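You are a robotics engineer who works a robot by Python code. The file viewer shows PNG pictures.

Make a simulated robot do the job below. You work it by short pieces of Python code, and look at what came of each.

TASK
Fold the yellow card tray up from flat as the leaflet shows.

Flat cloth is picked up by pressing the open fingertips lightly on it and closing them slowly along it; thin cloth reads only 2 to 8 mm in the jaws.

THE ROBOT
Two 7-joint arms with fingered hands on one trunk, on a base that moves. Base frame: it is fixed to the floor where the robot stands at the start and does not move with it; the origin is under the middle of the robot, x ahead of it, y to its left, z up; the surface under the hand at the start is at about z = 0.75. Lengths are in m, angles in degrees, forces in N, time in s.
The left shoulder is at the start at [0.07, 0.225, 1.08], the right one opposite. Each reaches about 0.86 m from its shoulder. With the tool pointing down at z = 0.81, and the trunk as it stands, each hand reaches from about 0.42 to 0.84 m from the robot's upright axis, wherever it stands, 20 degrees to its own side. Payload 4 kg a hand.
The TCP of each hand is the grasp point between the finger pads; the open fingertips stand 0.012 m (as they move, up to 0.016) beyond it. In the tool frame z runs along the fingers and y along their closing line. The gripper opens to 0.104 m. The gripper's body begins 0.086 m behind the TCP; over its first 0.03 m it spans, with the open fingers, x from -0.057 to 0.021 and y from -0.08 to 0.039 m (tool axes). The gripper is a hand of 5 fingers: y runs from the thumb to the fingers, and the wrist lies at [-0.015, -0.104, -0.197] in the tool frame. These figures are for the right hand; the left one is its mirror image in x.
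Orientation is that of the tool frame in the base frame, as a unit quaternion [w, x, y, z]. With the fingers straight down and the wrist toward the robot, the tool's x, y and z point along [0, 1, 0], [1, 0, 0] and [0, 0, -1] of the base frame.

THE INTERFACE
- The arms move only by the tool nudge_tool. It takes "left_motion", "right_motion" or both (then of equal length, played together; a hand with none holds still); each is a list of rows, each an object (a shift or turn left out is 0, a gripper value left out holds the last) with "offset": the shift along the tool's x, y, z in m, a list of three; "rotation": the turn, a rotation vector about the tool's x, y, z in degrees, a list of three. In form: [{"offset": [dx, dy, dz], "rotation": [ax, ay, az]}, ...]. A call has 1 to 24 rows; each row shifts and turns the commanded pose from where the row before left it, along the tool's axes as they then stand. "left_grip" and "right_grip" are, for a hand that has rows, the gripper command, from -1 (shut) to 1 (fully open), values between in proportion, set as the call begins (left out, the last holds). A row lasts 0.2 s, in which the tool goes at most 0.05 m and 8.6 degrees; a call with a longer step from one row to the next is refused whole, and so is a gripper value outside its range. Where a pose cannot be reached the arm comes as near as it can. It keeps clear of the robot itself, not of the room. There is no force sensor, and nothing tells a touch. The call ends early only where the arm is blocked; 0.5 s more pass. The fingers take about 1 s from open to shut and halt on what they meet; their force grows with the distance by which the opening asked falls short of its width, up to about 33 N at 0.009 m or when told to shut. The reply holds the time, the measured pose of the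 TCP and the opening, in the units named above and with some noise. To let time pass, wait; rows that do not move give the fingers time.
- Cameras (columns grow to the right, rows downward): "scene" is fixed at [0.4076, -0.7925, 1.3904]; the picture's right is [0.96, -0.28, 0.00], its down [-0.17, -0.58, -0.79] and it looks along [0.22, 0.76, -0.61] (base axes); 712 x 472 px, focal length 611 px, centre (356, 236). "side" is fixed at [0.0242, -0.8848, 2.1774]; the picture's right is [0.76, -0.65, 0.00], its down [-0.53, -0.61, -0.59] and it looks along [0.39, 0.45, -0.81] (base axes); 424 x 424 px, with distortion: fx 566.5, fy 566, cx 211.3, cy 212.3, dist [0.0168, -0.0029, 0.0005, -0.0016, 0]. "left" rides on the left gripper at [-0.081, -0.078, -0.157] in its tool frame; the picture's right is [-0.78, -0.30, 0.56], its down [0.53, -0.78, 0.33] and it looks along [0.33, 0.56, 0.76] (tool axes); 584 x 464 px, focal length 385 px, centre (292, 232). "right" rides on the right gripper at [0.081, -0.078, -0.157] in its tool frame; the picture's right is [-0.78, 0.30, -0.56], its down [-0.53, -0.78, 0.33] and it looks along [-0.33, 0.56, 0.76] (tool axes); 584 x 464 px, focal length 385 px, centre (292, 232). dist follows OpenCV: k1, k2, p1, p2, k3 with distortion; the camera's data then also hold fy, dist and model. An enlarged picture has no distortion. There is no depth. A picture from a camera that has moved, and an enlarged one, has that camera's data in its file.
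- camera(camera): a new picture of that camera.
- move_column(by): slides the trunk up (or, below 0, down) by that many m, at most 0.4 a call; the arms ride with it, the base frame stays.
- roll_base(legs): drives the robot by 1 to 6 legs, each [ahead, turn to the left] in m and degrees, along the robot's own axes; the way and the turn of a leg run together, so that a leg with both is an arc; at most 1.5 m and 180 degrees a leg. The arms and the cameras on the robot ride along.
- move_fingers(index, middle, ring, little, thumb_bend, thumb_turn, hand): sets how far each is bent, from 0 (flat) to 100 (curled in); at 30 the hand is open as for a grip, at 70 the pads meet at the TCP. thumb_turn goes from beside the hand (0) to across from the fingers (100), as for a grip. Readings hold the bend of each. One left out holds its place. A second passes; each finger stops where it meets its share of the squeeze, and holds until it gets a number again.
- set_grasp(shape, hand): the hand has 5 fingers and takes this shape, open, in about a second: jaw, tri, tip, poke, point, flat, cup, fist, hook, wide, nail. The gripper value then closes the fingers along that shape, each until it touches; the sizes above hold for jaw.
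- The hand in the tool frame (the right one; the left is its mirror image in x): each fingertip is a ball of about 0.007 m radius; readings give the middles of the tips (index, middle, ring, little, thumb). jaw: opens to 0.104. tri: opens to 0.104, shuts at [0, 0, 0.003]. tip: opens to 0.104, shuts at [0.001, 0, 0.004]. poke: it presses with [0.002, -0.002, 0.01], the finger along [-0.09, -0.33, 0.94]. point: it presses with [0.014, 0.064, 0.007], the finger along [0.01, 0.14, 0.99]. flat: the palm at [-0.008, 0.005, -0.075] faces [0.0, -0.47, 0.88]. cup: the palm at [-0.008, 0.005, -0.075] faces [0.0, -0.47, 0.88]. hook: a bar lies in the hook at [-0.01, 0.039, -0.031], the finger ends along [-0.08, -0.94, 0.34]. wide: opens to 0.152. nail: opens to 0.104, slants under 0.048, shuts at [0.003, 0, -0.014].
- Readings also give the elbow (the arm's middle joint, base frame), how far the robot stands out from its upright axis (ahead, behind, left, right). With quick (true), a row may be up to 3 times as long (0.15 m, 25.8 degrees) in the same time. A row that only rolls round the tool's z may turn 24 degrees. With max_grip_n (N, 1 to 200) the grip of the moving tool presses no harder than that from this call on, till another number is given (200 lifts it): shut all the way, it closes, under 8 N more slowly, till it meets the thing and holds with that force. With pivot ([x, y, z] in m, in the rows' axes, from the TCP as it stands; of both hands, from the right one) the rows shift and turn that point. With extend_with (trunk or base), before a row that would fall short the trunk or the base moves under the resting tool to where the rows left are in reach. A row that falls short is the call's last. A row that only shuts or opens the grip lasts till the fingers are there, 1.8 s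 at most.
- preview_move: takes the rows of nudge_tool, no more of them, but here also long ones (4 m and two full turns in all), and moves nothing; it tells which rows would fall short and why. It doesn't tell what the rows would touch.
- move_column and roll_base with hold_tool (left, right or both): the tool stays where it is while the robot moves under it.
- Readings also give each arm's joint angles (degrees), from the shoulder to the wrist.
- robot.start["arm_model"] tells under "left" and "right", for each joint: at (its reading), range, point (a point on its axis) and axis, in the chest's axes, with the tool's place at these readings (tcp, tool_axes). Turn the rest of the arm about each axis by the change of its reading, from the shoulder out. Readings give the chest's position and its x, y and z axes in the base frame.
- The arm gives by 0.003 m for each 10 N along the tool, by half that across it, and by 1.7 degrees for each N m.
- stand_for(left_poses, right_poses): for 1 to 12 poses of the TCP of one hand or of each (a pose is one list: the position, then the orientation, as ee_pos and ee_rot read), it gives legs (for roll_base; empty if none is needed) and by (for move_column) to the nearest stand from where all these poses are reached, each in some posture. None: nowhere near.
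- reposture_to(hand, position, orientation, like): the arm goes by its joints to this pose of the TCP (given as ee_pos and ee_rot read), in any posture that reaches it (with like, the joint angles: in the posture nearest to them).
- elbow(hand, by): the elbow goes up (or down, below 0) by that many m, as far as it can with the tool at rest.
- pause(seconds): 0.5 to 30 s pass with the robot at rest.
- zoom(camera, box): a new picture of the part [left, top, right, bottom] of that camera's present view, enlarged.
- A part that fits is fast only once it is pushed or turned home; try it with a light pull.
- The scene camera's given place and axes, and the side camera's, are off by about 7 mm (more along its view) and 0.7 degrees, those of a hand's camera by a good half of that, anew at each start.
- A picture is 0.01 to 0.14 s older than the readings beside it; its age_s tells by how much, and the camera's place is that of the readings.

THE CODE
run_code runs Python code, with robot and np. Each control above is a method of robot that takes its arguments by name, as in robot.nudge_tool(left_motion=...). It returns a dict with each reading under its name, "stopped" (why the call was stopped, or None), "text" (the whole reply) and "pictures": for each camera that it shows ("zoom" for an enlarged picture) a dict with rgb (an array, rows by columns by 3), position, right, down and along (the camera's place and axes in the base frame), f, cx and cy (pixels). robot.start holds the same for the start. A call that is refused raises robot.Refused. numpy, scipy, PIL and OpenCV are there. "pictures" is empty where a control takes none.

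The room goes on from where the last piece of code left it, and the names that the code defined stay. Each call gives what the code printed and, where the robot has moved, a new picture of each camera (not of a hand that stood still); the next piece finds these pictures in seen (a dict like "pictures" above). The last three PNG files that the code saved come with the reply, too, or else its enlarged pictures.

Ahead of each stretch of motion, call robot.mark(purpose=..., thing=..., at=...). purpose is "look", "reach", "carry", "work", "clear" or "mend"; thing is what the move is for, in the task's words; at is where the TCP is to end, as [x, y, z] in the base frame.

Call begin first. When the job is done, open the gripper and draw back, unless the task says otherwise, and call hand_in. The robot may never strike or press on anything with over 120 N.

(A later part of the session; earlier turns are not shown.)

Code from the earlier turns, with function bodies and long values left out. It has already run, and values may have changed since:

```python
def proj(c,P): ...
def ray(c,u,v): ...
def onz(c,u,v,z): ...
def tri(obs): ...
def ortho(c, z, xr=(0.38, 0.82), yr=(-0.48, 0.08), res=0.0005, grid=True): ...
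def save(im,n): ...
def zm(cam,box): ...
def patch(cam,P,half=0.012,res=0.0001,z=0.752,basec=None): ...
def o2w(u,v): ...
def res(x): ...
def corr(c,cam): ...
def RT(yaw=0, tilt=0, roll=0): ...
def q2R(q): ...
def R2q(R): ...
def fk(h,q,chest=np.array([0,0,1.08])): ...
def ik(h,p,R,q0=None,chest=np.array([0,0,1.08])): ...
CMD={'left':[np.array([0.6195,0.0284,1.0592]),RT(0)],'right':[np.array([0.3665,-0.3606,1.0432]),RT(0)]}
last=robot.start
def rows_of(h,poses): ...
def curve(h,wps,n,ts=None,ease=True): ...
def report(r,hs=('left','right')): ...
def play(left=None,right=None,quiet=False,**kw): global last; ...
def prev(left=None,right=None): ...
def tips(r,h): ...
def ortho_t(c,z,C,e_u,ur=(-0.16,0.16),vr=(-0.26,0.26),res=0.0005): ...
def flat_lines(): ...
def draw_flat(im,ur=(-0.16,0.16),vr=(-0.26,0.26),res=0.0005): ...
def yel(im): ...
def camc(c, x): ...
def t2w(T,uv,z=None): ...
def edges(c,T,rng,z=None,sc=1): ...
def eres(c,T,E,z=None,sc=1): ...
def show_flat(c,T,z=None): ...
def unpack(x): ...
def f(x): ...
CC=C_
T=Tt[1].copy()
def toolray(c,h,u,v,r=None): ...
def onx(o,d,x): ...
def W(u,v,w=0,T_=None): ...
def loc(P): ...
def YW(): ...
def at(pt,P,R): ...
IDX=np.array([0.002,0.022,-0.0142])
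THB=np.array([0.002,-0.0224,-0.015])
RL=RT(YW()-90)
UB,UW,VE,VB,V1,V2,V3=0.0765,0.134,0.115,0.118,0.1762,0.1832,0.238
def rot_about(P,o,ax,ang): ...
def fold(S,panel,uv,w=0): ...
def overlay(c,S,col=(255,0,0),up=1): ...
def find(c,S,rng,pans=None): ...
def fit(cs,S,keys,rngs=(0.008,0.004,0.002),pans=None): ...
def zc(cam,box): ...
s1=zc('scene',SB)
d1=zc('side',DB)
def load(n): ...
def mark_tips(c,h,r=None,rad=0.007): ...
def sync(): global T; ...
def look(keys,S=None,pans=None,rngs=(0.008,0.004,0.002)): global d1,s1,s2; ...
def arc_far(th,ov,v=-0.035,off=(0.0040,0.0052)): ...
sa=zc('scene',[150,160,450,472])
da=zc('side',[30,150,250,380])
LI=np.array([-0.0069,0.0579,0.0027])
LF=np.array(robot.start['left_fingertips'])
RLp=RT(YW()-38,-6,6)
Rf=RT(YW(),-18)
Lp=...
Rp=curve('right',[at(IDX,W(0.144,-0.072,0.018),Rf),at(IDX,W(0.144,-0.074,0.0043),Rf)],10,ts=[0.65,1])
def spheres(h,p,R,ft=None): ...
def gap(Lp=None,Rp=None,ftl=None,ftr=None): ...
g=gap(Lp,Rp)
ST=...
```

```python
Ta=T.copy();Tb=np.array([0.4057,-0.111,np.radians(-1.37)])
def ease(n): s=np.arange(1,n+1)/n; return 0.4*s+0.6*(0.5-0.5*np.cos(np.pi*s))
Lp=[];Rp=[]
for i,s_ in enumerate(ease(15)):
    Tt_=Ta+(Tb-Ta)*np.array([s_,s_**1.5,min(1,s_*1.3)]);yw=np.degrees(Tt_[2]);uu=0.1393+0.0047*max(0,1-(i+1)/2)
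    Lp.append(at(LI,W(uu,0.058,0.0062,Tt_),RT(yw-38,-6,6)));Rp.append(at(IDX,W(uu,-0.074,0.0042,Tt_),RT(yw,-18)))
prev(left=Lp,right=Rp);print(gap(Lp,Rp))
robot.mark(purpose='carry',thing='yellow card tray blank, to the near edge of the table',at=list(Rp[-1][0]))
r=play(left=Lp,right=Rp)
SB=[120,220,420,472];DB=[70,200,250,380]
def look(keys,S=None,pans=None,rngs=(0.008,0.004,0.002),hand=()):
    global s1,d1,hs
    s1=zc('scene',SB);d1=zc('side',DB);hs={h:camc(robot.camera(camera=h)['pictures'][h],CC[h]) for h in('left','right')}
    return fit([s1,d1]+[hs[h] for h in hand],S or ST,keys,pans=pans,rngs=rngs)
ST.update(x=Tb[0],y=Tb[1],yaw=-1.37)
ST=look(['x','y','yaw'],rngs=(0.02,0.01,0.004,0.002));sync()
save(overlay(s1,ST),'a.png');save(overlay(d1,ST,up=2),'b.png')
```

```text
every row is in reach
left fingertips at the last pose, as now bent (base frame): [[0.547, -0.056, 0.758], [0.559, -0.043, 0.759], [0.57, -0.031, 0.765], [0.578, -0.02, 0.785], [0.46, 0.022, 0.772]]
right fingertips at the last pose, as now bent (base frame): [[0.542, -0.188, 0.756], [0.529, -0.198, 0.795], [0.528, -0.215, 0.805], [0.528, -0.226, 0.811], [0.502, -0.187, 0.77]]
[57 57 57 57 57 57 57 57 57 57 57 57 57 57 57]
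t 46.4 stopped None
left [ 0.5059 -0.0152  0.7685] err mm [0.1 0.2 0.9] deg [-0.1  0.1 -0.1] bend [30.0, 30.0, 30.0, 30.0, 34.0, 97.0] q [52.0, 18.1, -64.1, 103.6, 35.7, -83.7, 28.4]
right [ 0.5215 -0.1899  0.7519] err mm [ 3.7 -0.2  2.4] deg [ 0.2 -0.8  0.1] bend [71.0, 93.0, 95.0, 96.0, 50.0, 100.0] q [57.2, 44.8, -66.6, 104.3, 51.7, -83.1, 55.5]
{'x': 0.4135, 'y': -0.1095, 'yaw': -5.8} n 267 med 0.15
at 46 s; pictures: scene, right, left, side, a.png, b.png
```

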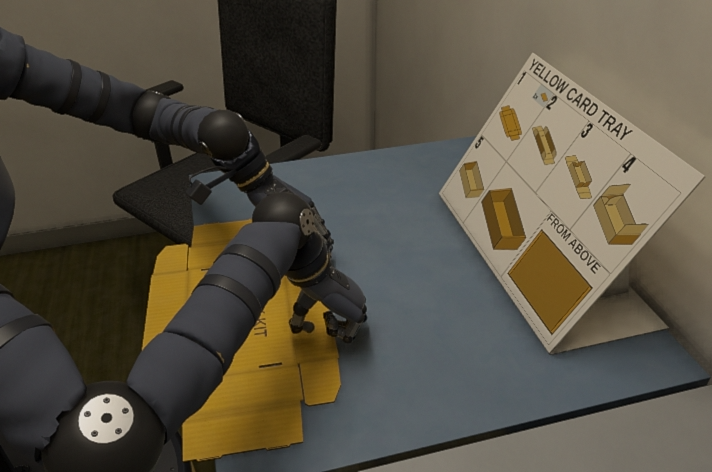

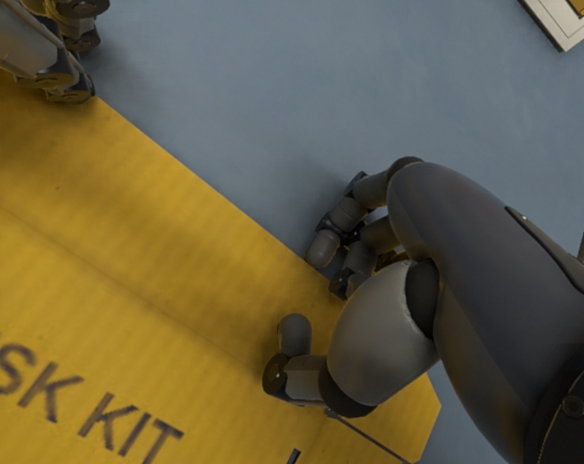

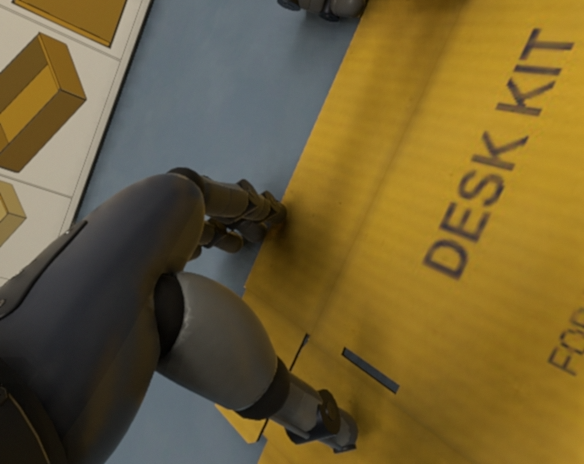

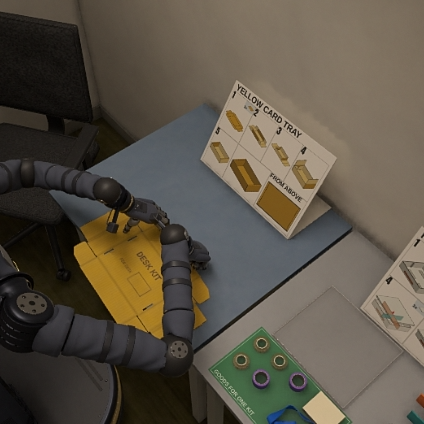

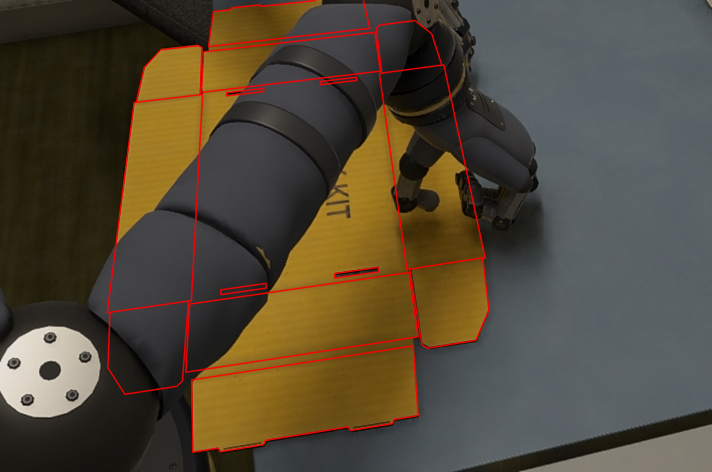

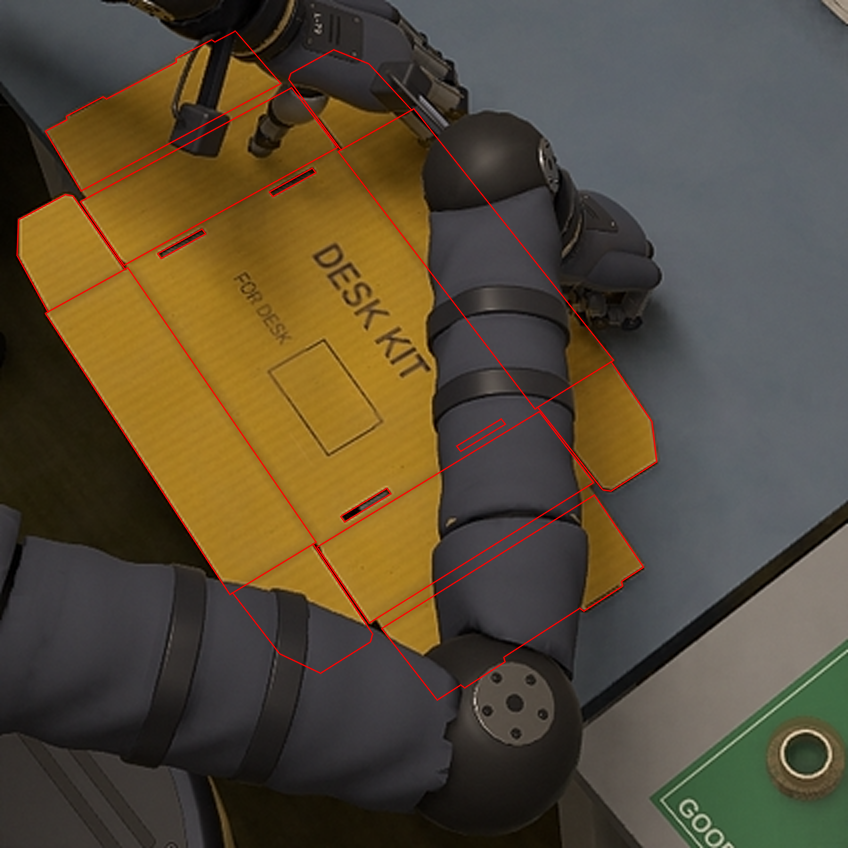

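```python
print(loc(tips(r,'left')),loc(tips(r,'right'))[0])
LM=LF[1]
m0=loc(CMD['left'][0]+CMD['left'][1]@LM)[0]/1000;print(m0)
Rq=CMD['left'][1]
dist=loc(tips(r,'left'))[1,0]/1000-UW
Lp=curve('left',[at(LM,W(m0[0]+0.001,0.115,m0[2]),Rq),at(LM,W(0.1305+dist,0.142,m0[2]),Rq),at(LM,W(0.1305+dist,0.145,m0[2],np.array([0.4045,-0.1085,Tb[2]])),Rq)],8,ts=[0.35,0.62,1])
robot.mark(purpose='carry',thing='yellow card tray blank, to the near edge of the table',at=list(Lp[-1][0]))
r=play(left=Lp)
ST.update(x=0.404,yaw=-2)
ST=look(['x','y','yaw'],rngs=(0.02,0.01,0.004,0.002));sync()
print(loc(tips(r,'left')),loc(tips(r,'right'))[0])
save(overlay(s1,ST),'a.png');save(overlay(d1,ST,up=2),'b.png')
```

```text
[[128.6  64.7   7.6]
 [138.   81.2   7.1]
 [147.7  94.1  12.5]
 [153.8 105.   33.8]
 [ 33.3 135.6  20.8]] [139.4 -65.    6.3]
[0.1373 0.0808 0.0069]
t 48.4 stopped None
left [0.4908 0.061  0.7692] err mm [0.8 0.1 1.6] deg [-0.3 -0.4 -0. ] bend [36.0, 30.0, 30.0, 30.0, 34.0, 97.0] q [49.1, 31.4, -60.9, 113.8, 39.9, -81.5, 26.3]
right [ 0.5212 -0.1889  0.7506] err mm [3.4 0.8 1.1] deg [ 0.1 -0.7  0.2] bend [71.0, 93.0, 95.0, 96.0, 50.0, 100.0] q [57.3, 44.8, -66.6, 104.4, 51.8, -83.2, 55.5]
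{'x': 0.3956, 'y': -0.0783, 'yaw': -0.6} n 100 med 0.2
[[130.3 105.8   7. ]
 [147.3 113.2   8.3]
 [158.1 125.2  13.7]
 [165.  135.5  35.1]
 [ 47.9 176.8  21. ]] [ 150.6 -107.2    5.3]
at 48 s; pictures: scene, left, side, a.png, b.png
```

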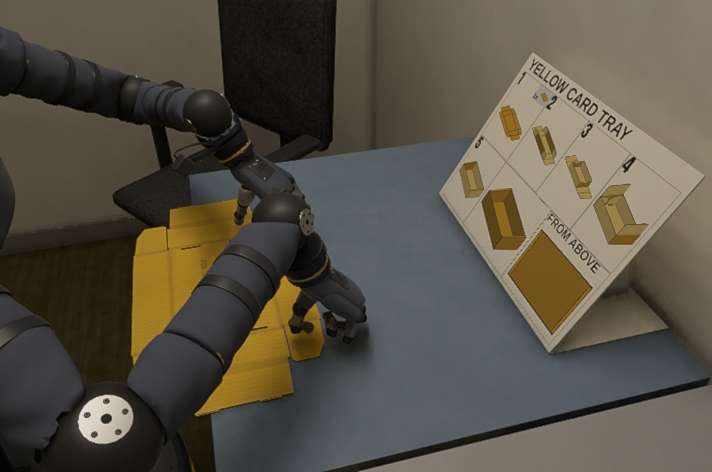

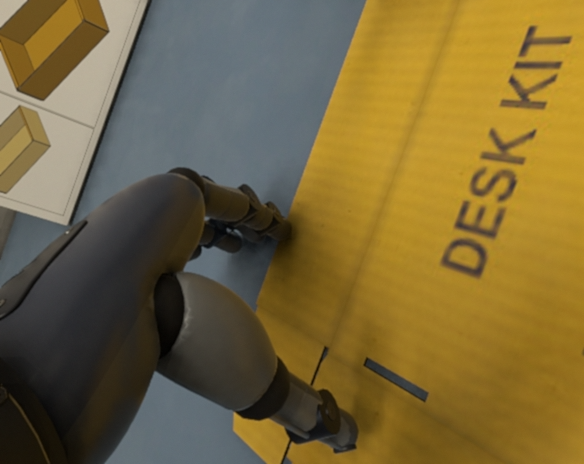

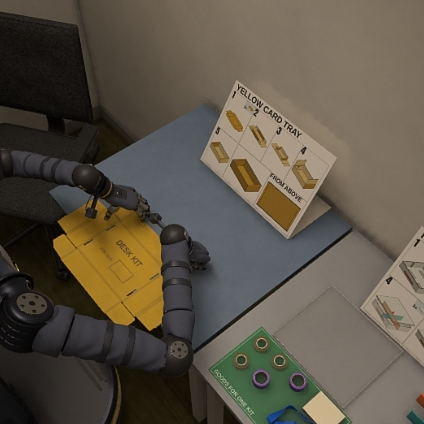

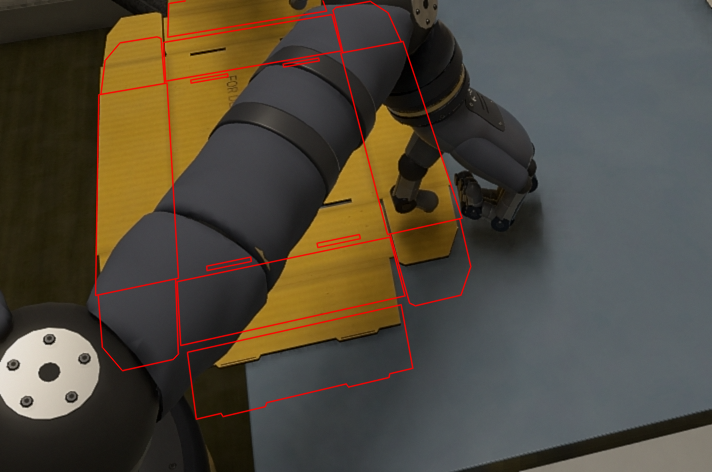

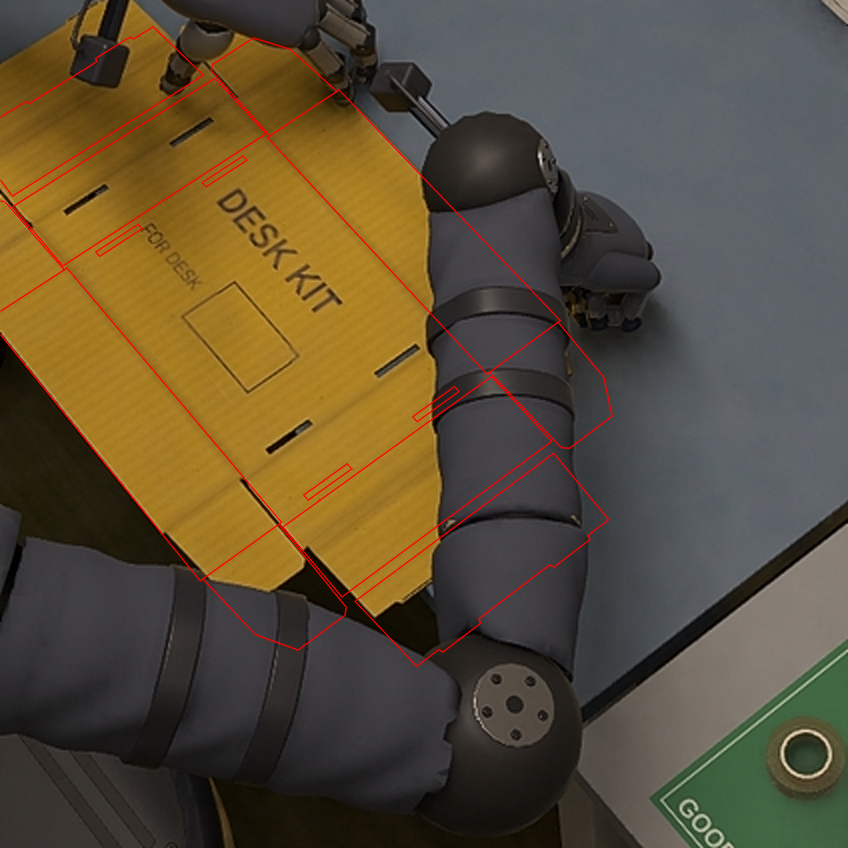

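```python
SB=[100,175,400,440];DB=[40,175,220,355]
ST.update(x=0.396,y=-0.04,yaw=-0.6,F=0)
ST=look(['x','y','yaw'],rngs=(0.015,0.008,0.004,0.002));ST=look(['x','y','yaw','F','N']);sync()
print(loc(tips(r,'left')),loc(tips(r,'right'))[0])
print('table edge at u',loc([[0.3635+0.024*y,y,0.75] for y in (-0.28,-0.04,0.2)]))
save(overlay(s1,ST),'a.png');save(overlay(d1,ST,up=2),'b.png')
```

```text
{'x': 0.3961, 'y': -0.04, 'yaw': -0.9} n 295 med 0.16
{'x': 0.396, 'y': -0.04, 'yaw': -0.9, 'F': 0.3, 'N': 1.7} n 295 med 0.12
[[129.8  68.3   7. ]
 [146.9  75.8   8.3]
 [157.6  87.9  13.7]
 [164.4  98.2  35.1]
 [ 47.  138.9  21. ]] [ 151.4 -144.6    5.3]
table edge at u [[ -35.6 -240.6   -2. ]
 [ -33.5   -0.5   -2. ]
 [ -31.4  239.6   -2. ]]
at 51 s; pictures: a.png, b.png
```

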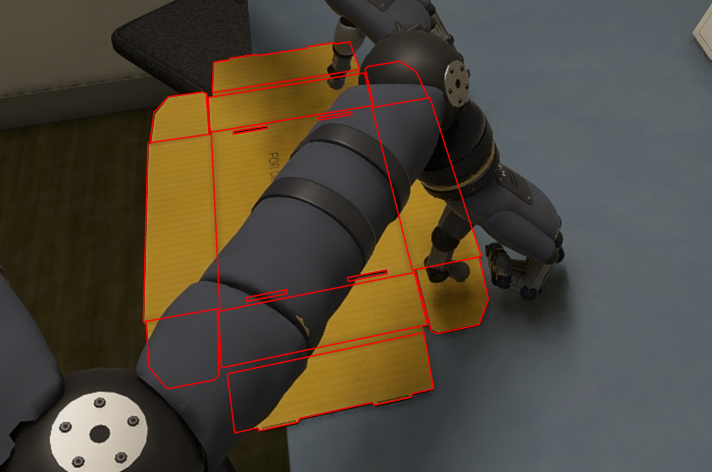

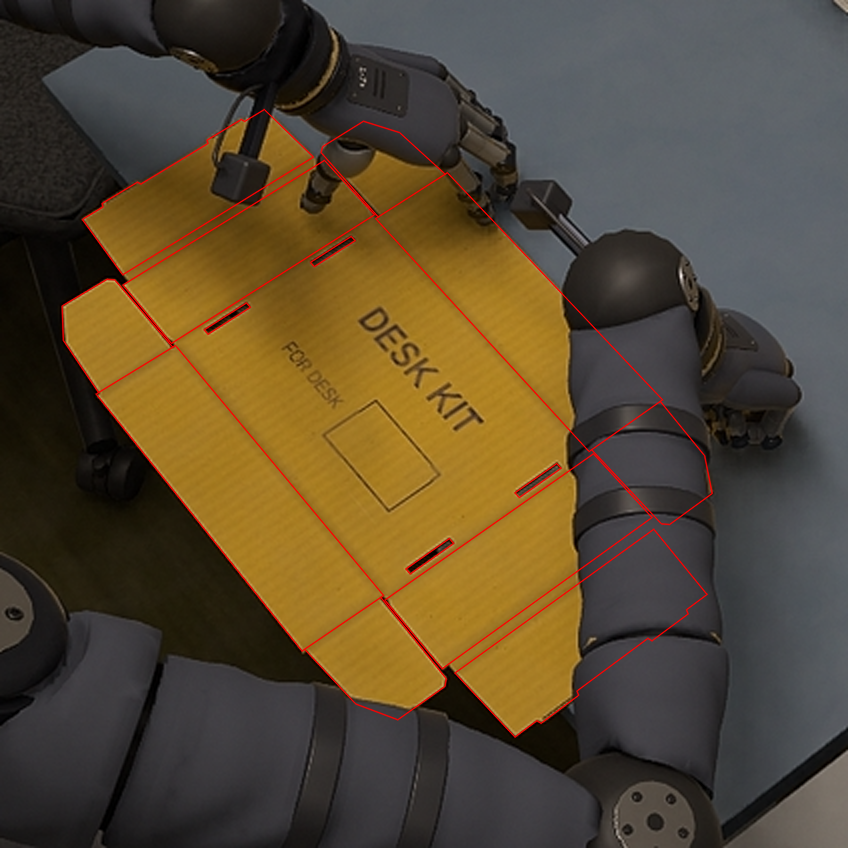

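```python
RL=RT(YW()-90);Rh=RT(YW(),0)
Lp=curve('left',[(CMD['left'][0]+[0.001,0,0.018],CMD['left'][1]),(W(-0.111+0.16,0.10,0.045),RL)],10,ts=[0.2,1])
Rp=curve('right',[(CMD['right'][0]+[0.002,0.01,0.02],RT(YW(),-15)),(W(0.124,-0.06,0.030),Rh)],10,ts=[0.25,1])
print(gap(Lp,Rp));prev(left=Lp,right=Rp)
ch=np.array([-0.16,0,1.08])
for n,h,(p,R) in [('near','right',at(THB,W(-0.122,-0.05,-0.012),RT(YW()+10,32))),('lever','left',(W(-0.111,0.10,0),RL)),('far','right',(W(0.11,-0.06,0),Rh)),('endR','right',at(THB,W(-0.058,-0.225,-0.012),RT(YW()+10,32)))]:
    print(n,*ik(h,p,R,None,ch))
robot.mark(purpose='reach',thing='near and far long walls of the yellow card tray',at=list(Rp[-1][0]))
r=play(left=Lp,right=Rp)
r=robot.set_grasp(shape='hook',hand='right')
r=robot.move_fingers(little=30,hand='right');print(r['right_fingertips'],r['right_bend'])
r=robot.roll_base(legs=[[-0.16,0]],hold_tool='right');last=r;print(r['text'])
```

```text
[122 118 117 110 102  91  79  67  57  50]
every row is in reach
left fingertips at the last pose, as now bent (base frame): [[0.44, 0.008, 0.794], [0.457, 0.0, 0.794], [0.474, -0.001, 0.798], [0.489, 0.002, 0.817], [0.448, 0.118, 0.796]]
right fingertips at the last pose, as now bent (base frame): [[0.54, -0.1, 0.796], [0.515, -0.11, 0.829], [0.512, -0.127, 0.838], [0.51, -0.138, 0.844], [0.497, -0.099, 0.797]]
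near [ -8.  19. -33. 128. -27. -51.  39.] 0.0 [-0.12 -0.32  0.77]
lever [ 46.  36. -56. 106.  79. -72. -37.] 0.0 [0.12 0.41 0.9 ]
far [ 52.  18. -51.  79.  23. -76.  44.] 0.0 [ 0.17 -0.31  0.89]
endR [-10.  34.  -6. 119.  12. -34.  21.] 0.0 [-0.12 -0.41  0.81]
t 56.2 stopped None
left [0.4468 0.0593 0.7987] err mm [0.2 0.1 1.7] deg [ 0.  -0.   0.1] bend [30.0, 30.0, 30.0, 30.0, 34.0, 97.0] q [51.6, 37.2, -56.3, 108.6, 82.9, -74.1, -32.1]
right [ 0.5187 -0.1032  0.7829] err mm [-0.4 -1.3  0.9] deg [-0.  -0.   0.1] bend [71.0, 93.0, 95.0, 96.0, 50.0, 100.0] q [57.6, 36.2, -71.0, 115.8, 30.7, -88.3, 71.4]
[[0.0077, 0.0335, -0.0159], [-0.0105, 0.0381, -0.0106], [-0.0277, 0.0311, -0.0159], [-0.0436, 0.0243, -0.0181], [0.0496, 0.0481, -0.0421]] [59.0, 52.0, 58.0, 61.0, 78.0, 13.0]
time_s: 62.9
left_ee_pos: [0.2858, 0.0625, 0.7984]
left_ee_rot: [0.001, 1.0, -0.003, 0.001]
left_opening: 0.097
left_shape: jaw
left_bend: [30.0, 30.0, 30.0, 30.0, 34.0, 97.0]
left_fingertips: [[-0.0055, 0.058, 0.0027], [0.0115, 0.0593, 0.0045], [0.0281, 0.0598, 0.0007], [0.0426, 0.0568, -0.019], [0.0002, -0.0589, 0.0019]]
left_joint angles: [51.5, 37.3, -56.2, 108.7, 82.9, -74.1, -32.2]
left_elbow: [0.129, 0.4083, 0.9185]
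right_ee_pos: [0.5192, -0.0999, 0.7824]
right_ee_rot: [-0.001, 0.709, 0.705, 0.0]
right_opening: 0.0359
right_shape: fingers
right_bend: [59.0, 52.0, 58.0, 34.0, 78.0, 13.0]
right_fingertips: [[0.0077, 0.0335, -0.0159], [-0.0105, 0.0381, -0.0106], [-0.0277, 0.0311, -0.0159], [-0.0462, 0.052, -0.0171], [0.0496, 0.0481, -0.0421]]
right_joint angles: [66.3, 23.2, -69.4, 77.4, 37.4, -71.6, 53.4]
right_elbow: [0.2002, -0.3348, 0.9601]
trunk travel left (down, up): [-0.574, 0.366]
robot x, y, heading: [-0.159, 0.0004, 0.1]
stands out: [0.756, 0.27, 0.488, 0.416]
chest position: [-0.1593, -0.0006, 1.0784]
chest axes: [[1.0, 0.0055, 0.0001], [-0.0055, 1.0, 0.0], [-0.0001, 0.0, 1.0]]
at 63 s; pictures: scene, right, left, side
```

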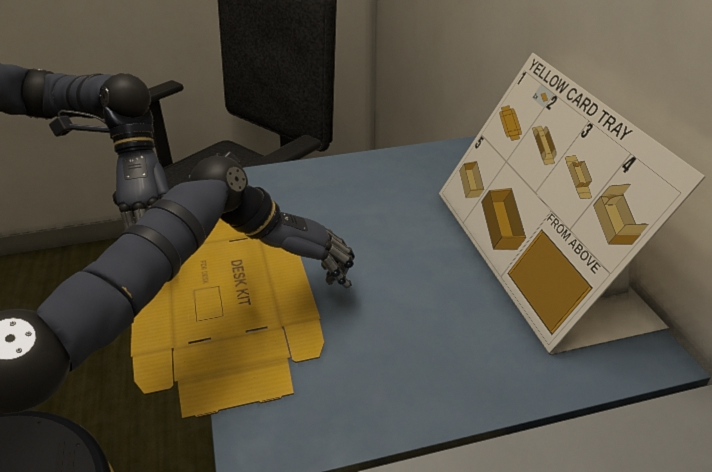

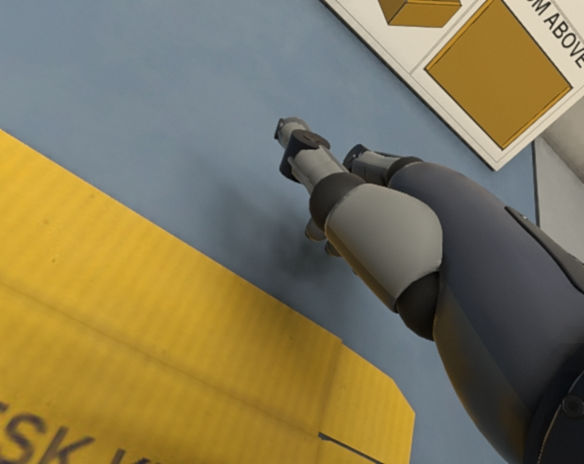

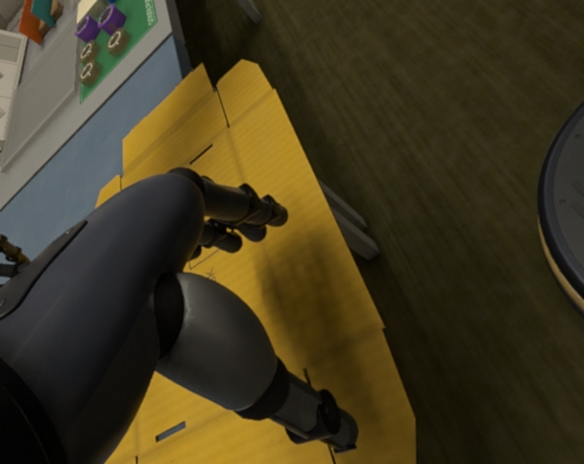

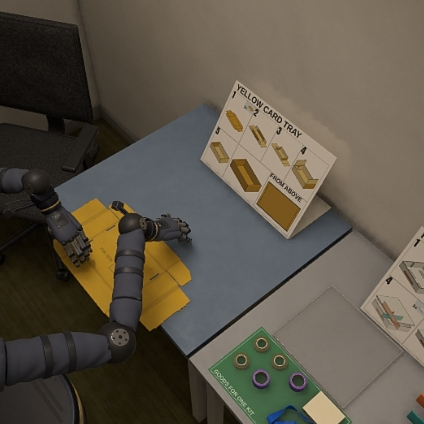

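```python
CMD['left']=[np.array([0.2860,0.0620,0.7973]),RT(-90.5)];CMD['right']=[np.array([0.5192,-0.1005,0.7822]),RT(-0.5)]
ST=look(['x','y','yaw','F','N']);sync()
HK=np.array(last['right_fingertips'])
Lp=curve('left',[at(LM,W(-0.100,0.042,0.011),RL),at(LM,W(-0.099,0.042,-0.004),RL)],9,ts=[0.5,1])
Rp=curve('right',[at(HK[1],W(0.160,-0.07,0.0095),Rh)],9)
print(gap(Lp,Rp))
robot.mark(purpose='work',thing='yellow card tray blank, tip its far wall off the table',at=list(Lp[-1][0]))
r=play(left=Lp,right=Rp)
S_=dict(ST);S_.update(ry=-11,z=6.4,x=ST['x']-0.0006)
S_=look(['x','y','yaw','ry','z','F','N'],S=S_)
print(loc(tips(r,'left')),loc(tips(r,'right')));print(loc(fold(S_,'F',[(UW,-0.07),(UW,0.07)])))
save(overlay(s1,S_),'a.png')
```

```text
{'x': 0.3959, 'y': -0.0402, 'yaw': -0.8, 'F': 0.2, 'N': 1.6} n 287 med 0.12
[105 107 110 111 112 112 112 111 110]
t 67.1 stopped None
left [0.2877 0.0605 0.7528] err mm [ 0.2 -1.7  1. ] deg [-0.1  0.  -0.2] bend [30.0, 30.0, 30.0, 30.0, 34.0, 97.0] q [47.3, 36.9, -58.1, 105.5, 80.3, -70.4, -37.0]
right [ 0.5176 -0.0997  0.7507] err mm [ 0.7  1.7 -0.2] deg [-0.1  0.1  0.1] bend [59.0, 52.0, 58.0, 34.0, 78.0, 13.0] q [63.4, 22.7, -70.1, 75.9, 34.8, -68.9, 54.7]
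{'x': 0.3946, 'y': -0.04, 'yaw': -0.8, 'ry': -12.1, 'z': 7.4, 'F': -0.8, 'N': 0.9} n 289 med 0.12
[[-115.3   41.1   -1.8]
 [ -98.3   39.7   -3.6]
 [ -81.7   39.2    0.2]
 [ -67.2   42.2   19.9]
 [-109.2  158.    -1.2]] [[ 156.1  -50.    14.5]
 [ 160.7  -68.2    9.3]
 [ 153.7  -85.4   14.6]
 [ 174.6 -103.9   15.8]
 [ 170.7   -8.1   40.7]]
[[130.  -69.7  34.7]
 [129.8  70.3  34.7]]
at 67 s; pictures: scene, right, left, side, a.png
```

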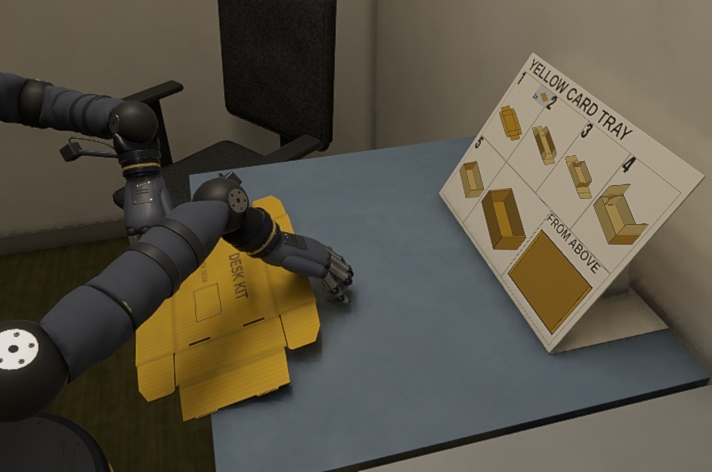

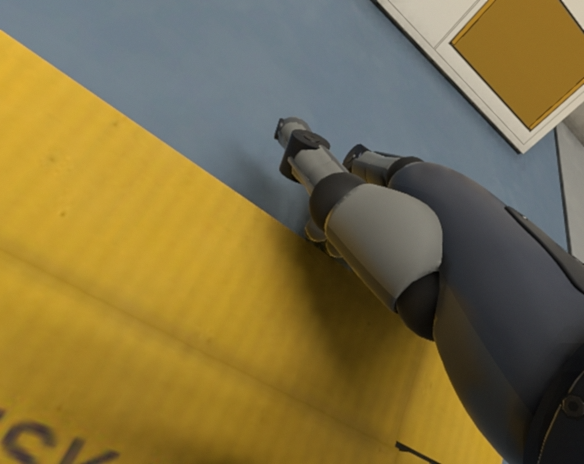

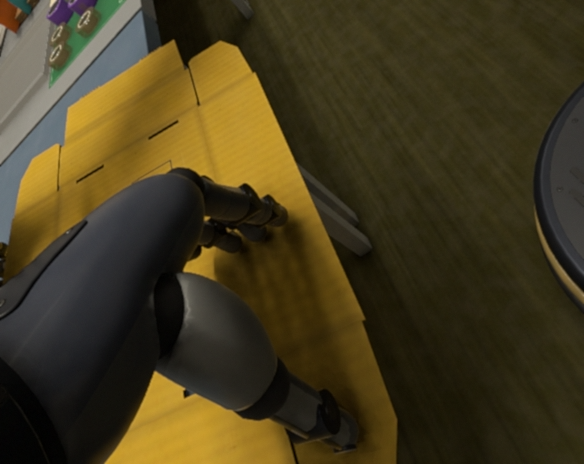

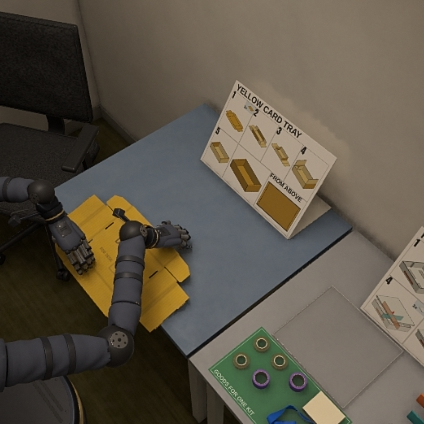

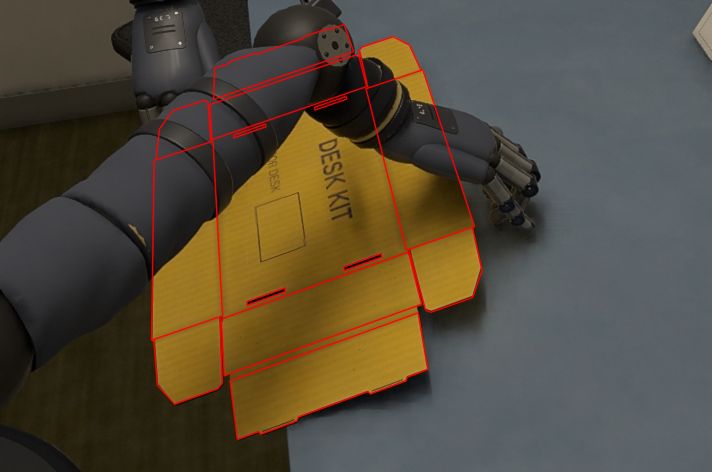

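```python
Rp=curve('right',[at(HK[1],W(0.124,-0.07,0.0095),Rh)],4)
Rp+= [Rp[-1]]*13
Lp=[tuple(CMD['left'])]*4+curve('left',[(CMD['left'][0]+[0.001,0,0.018],RL),(W(-0.06,0.10,0.034),RL),(W(-0.011,0.10,0.028),RL),(W(-0.011,0.10,0.0075),RL)],13,ts=[0.22,0.45,0.68,1])
print(gap(Lp,Rp))
robot.mark(purpose='work',thing='far long wall of the yellow card tray',at=list(Rp[-1][0]))
r=play(left=Lp,right=Rp)
ST.update(F=30)
ST=look(['x','y','yaw'],pans=['B','N','NL','NR','R3','L3']);ST=look(['x','y','yaw','F','N']);sync()
print(loc(tips(r,'left')),loc(tips(r,'right')))
save(overlay(s1,ST),'a.png')
```

```text
[105  98  90  86  83  80  76  69  50  34  32  40  44  47  46  46  45]
t 71.0 stopped None
left [0.3881 0.0591 0.767 ] err mm [ 1.8 -0.9  7.5] deg [-1.4 -0.6 -0.2] bend [30.0, 30.0, 30.0, 30.0, 34.0, 97.0] q [55.5, 26.8, -55.6, 81.3, 85.8, -74.5, -50.8]
right [ 0.482  -0.1006  0.7514] err mm [1.1 0.3 0.5] deg [ 0.   0.3 -0.1] bend [59.0, 52.0, 57.0, 30.0, 78.0, 13.0] q [61.0, 26.5, -70.0, 85.7, 33.0, -73.1, 58.8]
{'x': 0.3916, 'y': -0.0396, 'yaw': -2.3} n 88 med 0.39
{'x': 0.392, 'y': -0.0388, 'yaw': -2.6, 'F': 15.9, 'N': -8.4} n 196 med 0.37
[[-12.2  39.5  13.6]
 [  4.1  39.2  13.4]
 [ 21.4  38.6  16. ]
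 [ 35.6  42.5  35.8]
 [ -9.6 156.5  11.7]] [[ 126.3  -48.6   15.3]
 [ 131.1  -67.1    9.8]
 [ 125.4  -84.8   14.7]
 [ 149.6 -102.9   17.1]
 [ 139.6   -6.8   41.2]]
at 71 s; pictures: scene, right, left, side, a.png
```

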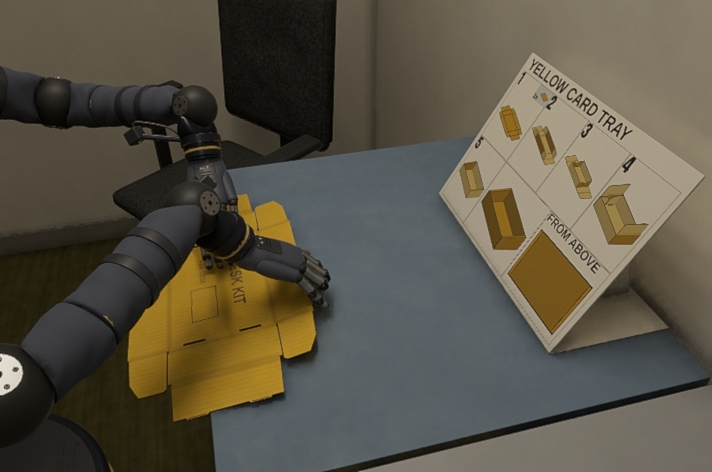

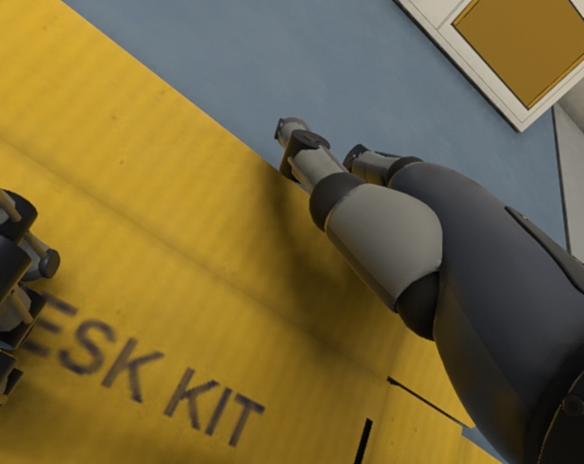

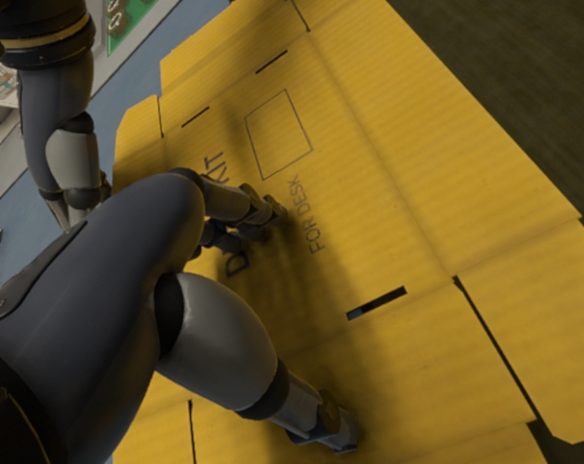

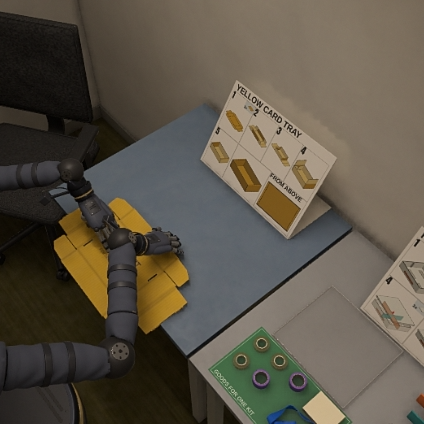

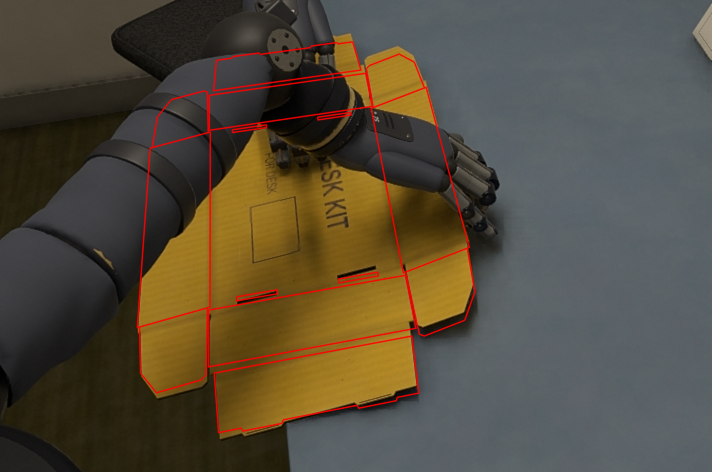

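```python
S_=dict(ST);S_.update(ry=-6,z=3.5,F=6,N=1)
S_=look(['x','y','yaw','ry','rx','z','F','N'],S=S_)
S_=look(['x','y','yaw','ry','rx','z','F','N','FR','FL','R1','L1'],S=S_)
ST=S_;sync()
print(loc(tips(r,'left')),loc(tips(r,'right')));print(loc(fold(S_,'F',[(UW,-0.07),(UW,0.07)])))
print('table edge at u',loc([[0.3635+0.024*y,y,0.75] for y in (-0.28,-0.04,0.2)]))
save(overlay(s1,S_),'a.png');save(zm('scene',[240,260,350,380])['rgb'],'b.png');save(overlay(hs['left'],S_),'c.png')
```

```text
{'x': 0.3912, 'y': -0.0408, 'yaw': -2.5, 'ry': -5.9, 'rx': 0.1, 'z': 3.2, 'F': 8.2, 'N': 1.0} n 301 med 0.12
{'x': 0.3912, 'y': -0.0408, 'yaw': -2.5, 'ry': -5.7, 'rx': 0.0, 'z': 3.1, 'F': 7.5, 'N': 0.3, 'FR': 0.2, 'FL': 1.1, 'R1': -0.4, 'L1': 0.4} n 307 med 0.1
[[-11.5  41.5  13.6]
 [  4.8  41.2  13.4]
 [ 22.1  40.6  16. ]
 [ 36.3  44.5  35.8]
 [ -8.8 158.5  11.7]] [[ 127.   -46.6   15.3]
 [ 131.8  -65.2    9.8]
 [ 126.1  -82.8   14.7]
 [ 150.3 -101.    17.1]
 [ 140.3   -4.8   41.2]]
[[132.  -70.   23.7]
 [132.   70.   23.7]]
table edge at u [[ -23.8 -240.5   -2. ]
 [ -28.7   -0.5   -2. ]
 [ -33.5  239.6   -2. ]]
at 76 s; pictures: a.png, b.png, c.png
```

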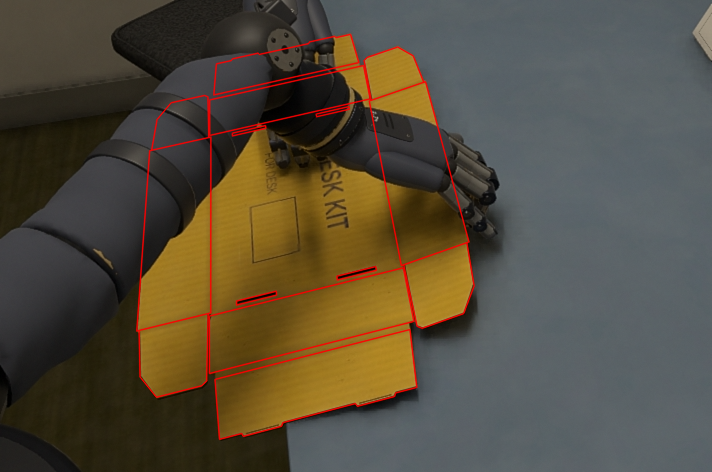

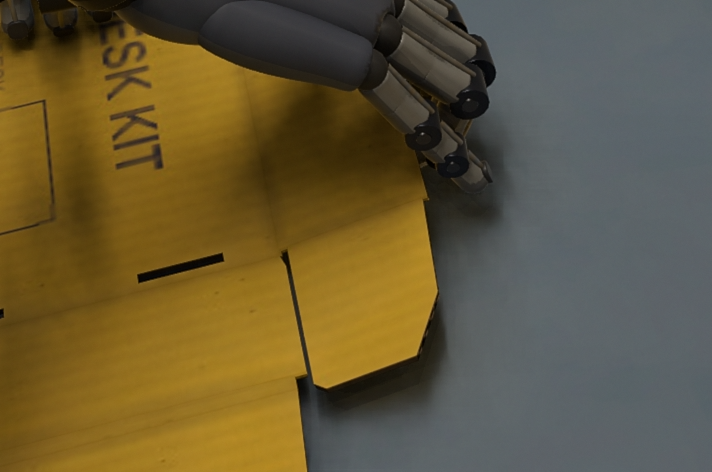

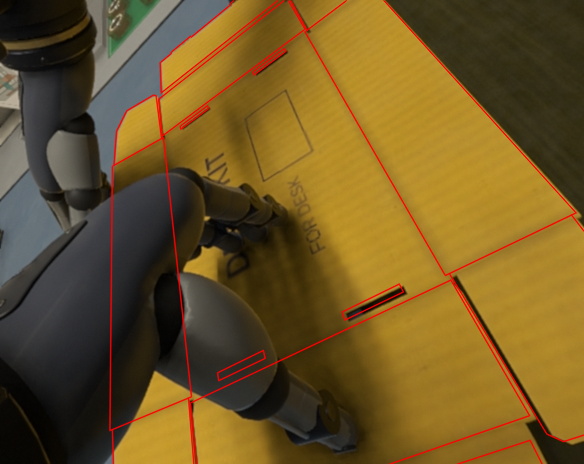

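```python
def wall_pose(su,th,rho,pts,R,v,rad=0.0085):
    # su=+1 far, -1 near; pts: tool-frame ball centres; the leading ball touches the outer face at rho from the crease
    t=np.radians(th);e_u=np.array([np.cos(T[2]),np.sin(T[2]),0]);z=np.array([0,0,1.])
    d=su*e_u*np.cos(t)+z*np.sin(t);n=-su*e_u*np.sin(t)+z*np.cos(t)
    q=np.atleast_2d(pts)@R.T;k=np.argmax(q@n);m=q.mean(0)
    off=m+n*((q[k]-m)@n)
    return (W(su*UB,v,-0.00125)+d*rho-n*rad-off,R)
HK=np.array(last['right_fingertips']);Rh=RT(YW()+1,0)
Rp=[wall_pose(1,th,rho,HK[:3],Rh,-0.064) for th,rho in[(28.5,.0505),(29,.049),(31,.048),(35,.048),(41,.048),(48,.048),(53,.048),(55,.048)]]
print(loc([p for p,R in Rp]),loc(CMD['right'][0]))
Lp=curve('left',[(CMD['left'][0]+[0,0,-0.005],RL)],3)
print(gap(Lp,Rp))
robot.mark(purpose='work',thing='far long wall of the yellow card tray',at=list(Rp[-1][0]))
r=play(left=Lp,right=Rp)
S_=dict(ST);S_.update(ry=-1,z=0.5,F=50,FR=0,FL=0)
S_=look(['x','y','yaw','ry','z'],S=S_,pans=['B','N','NL','NR','R3','L3']);S_=look(['x','y','yaw','ry','z','F'],S=S_)
print(loc(tips(r,'left')),loc(tips(r,'right')))
save(overlay(s1,S_),'a.png')
```

```text
[[ 91.3 -54.5  -0.8]
 [ 89.9 -54.5  -1.1]
 [ 88.5 -54.5   0. ]
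 [ 87.4 -54.5   3.2]
 [ 85.3 -54.5   7.8]
 [ 82.2 -54.5  12.8]
 [ 79.6 -54.5  16.2]
 [ 78.5 -54.5  17.5]] [[ 92.3 -56.   -1.1]]
[43 42 42 41 40 40 39 39]
t 77.8 stopped None
left [0.3892 0.0586 0.7672] err mm [ 2.9 -1.4 12.7] deg [-2.4 -0.8 -0.5] bend [30.0, 30.0, 30.0, 30.0, 34.0, 97.0] q [55.0, 27.1, -55.1, 81.7, 86.3, -74.0, -51.6]
right [ 0.4684 -0.0984  0.771 ] err mm [1.2 0.3 1.5] deg [ 0.1  0.4 -0.2] bend [56.0, 52.0, 55.0, 30.0, 78.0, 13.0] q [62.5, 27.7, -70.2, 90.0, 34.3, -76.9, 61.0]
{'x': 0.3894, 'y': -0.0413, 'yaw': -3.2, 'ry': -8.3, 'z': 4.3} n 202 med 0.12
{'x': 0.3895, 'y': -0.0414, 'yaw': -3.3, 'ry': -7.9, 'z': 4.1, 'F': 39.3} n 210 med 0.11
[[-10.7  41.1  14.8]
 [  4.9  40.5  14.4]
 [ 22.9  40.   17.4]
 [ 37.   44.1  37.2]
 [ -7.4 158.9  10.3]] [[ 114.8  -45.6   34.8]
 [ 118.   -64.1   29.3]
 [ 114.4  -81.8   33.4]
 [ 136.  -100.2   36.5]
 [ 127.4   -3.9   60.8]]
at 78 s; pictures: scene, right, left, side, a.png
```

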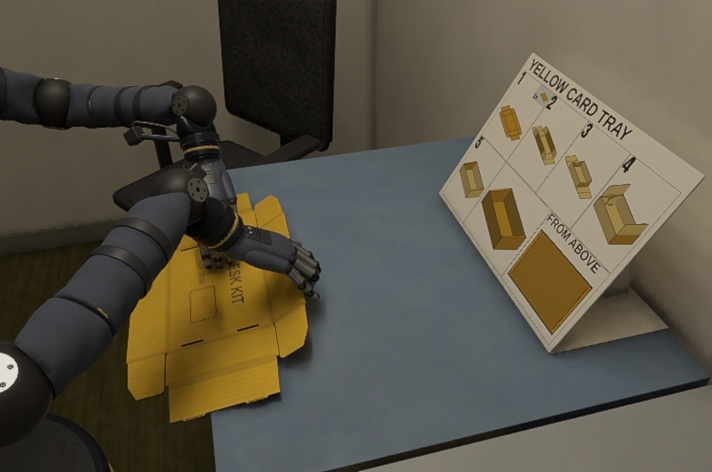

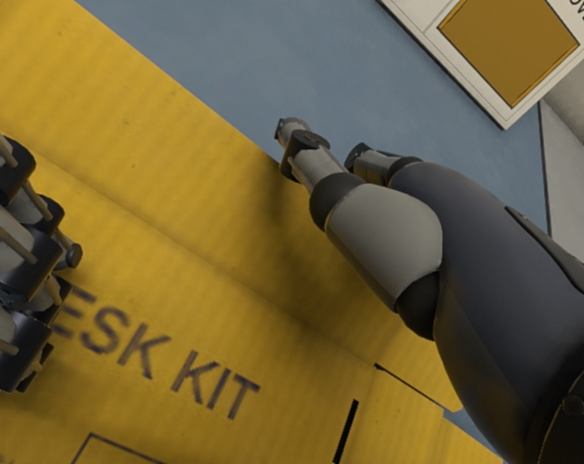

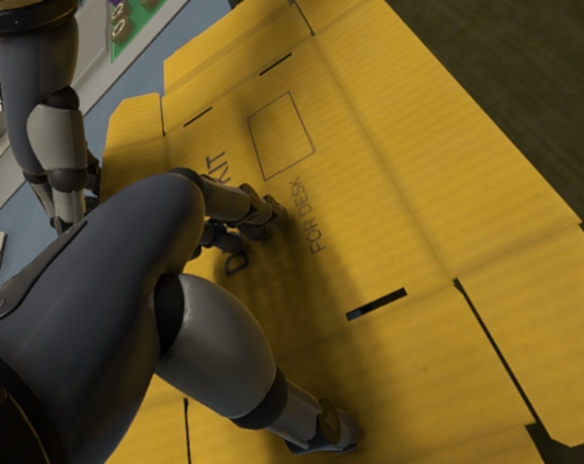

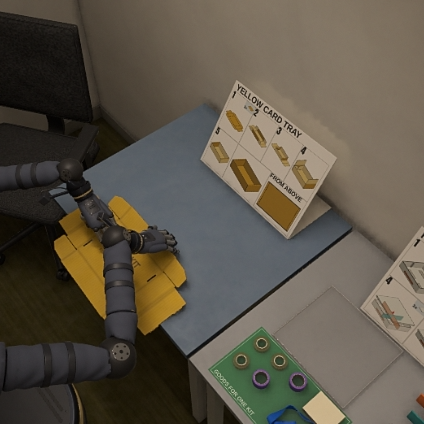

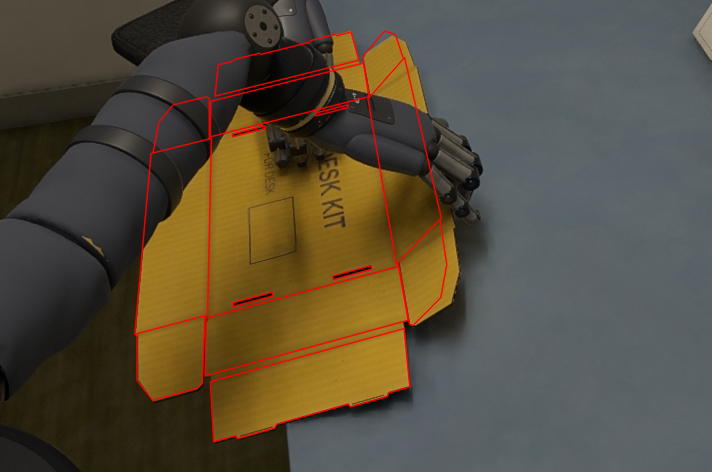

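```python
S_['F']=22;S_=look(['x','y','yaw','ry','z','F'],S=S_);ST=S_;sync()
Lp=curve('left',[(CMD['left'][0]+[0.015,0,0.001],RL)],5)
print(gap(Lp,None))
robot.mark(purpose='work',thing='far long wall of the yellow card tray',at=list(Lp[-1][0]))
r=play(left=Lp)
S_=dict(ST);S_.update(x=ST['x']+0.012,ry=-3,z=2,F=40)
S_=look(['x','y','yaw','ry','z'],S=S_,pans=['B','N','NL','NR','R3','L3'],rngs=(0.015,0.008,0.004,0.002));S_=look(['x','y','yaw','ry','z','F'],S=S_,rngs=(0.015,0.008,0.004,0.002))
ST=S_;sync()
print(loc(tips(r,'left')),loc(tips(r,'right')))
save(overlay(s1,S_),'a.png')
```

```text
{'x': 0.3896, 'y': -0.0414, 'yaw': -3.2, 'ry': -7.1, 'z': 3.8, 'F': 26.4} n 307 med 0.13
[39 39 39 38 38]
t 82.0 stopped None
left [0.399  0.0565 0.7654] err mm [-2.3 -3.5  9.9] deg [-1.5 -0.4 -0.7] bend [30.0, 28.0, 30.0, 30.0, 38.0, 97.0] q [56.5, 25.0, -55.4, 77.5, 86.4, -75.2, -53.4]
right [ 0.4671 -0.0982  0.7696] err mm [-0.1  0.5  0.1] deg [ 0.1  0.6 -0.2] bend [57.0, 52.0, 55.0, 30.0, 78.0, 13.0] q [62.4, 27.7, -70.3, 90.1, 34.3, -76.9, 61.1]
{'x': 0.39, 'y': -0.0414, 'yaw': -3.3, 'ry': -4.5, 'z': 2.7} n 201 med 0.1
{'x': 0.3901, 'y': -0.0413, 'yaw': -3.3, 'ry': -4.2, 'z': 2.6, 'F': 35.0} n 303 med 0.11
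[[ -0.5  39.9  12.2]
 [ 16.7  36.3  11.6]
 [ 33.1  39.2  14.5]
 [ 47.4  43.1  34.2]
 [  0.8 155.   10.6]] [[115.1 -43.5  33.3]
 [118.6 -62.   27.8]
 [114.3 -80.9  32.1]
 [137.1 -97.8  35. ]
 [127.3  -1.7  59.3]]
at 83 s; pictures: scene, left, side, a.png
```

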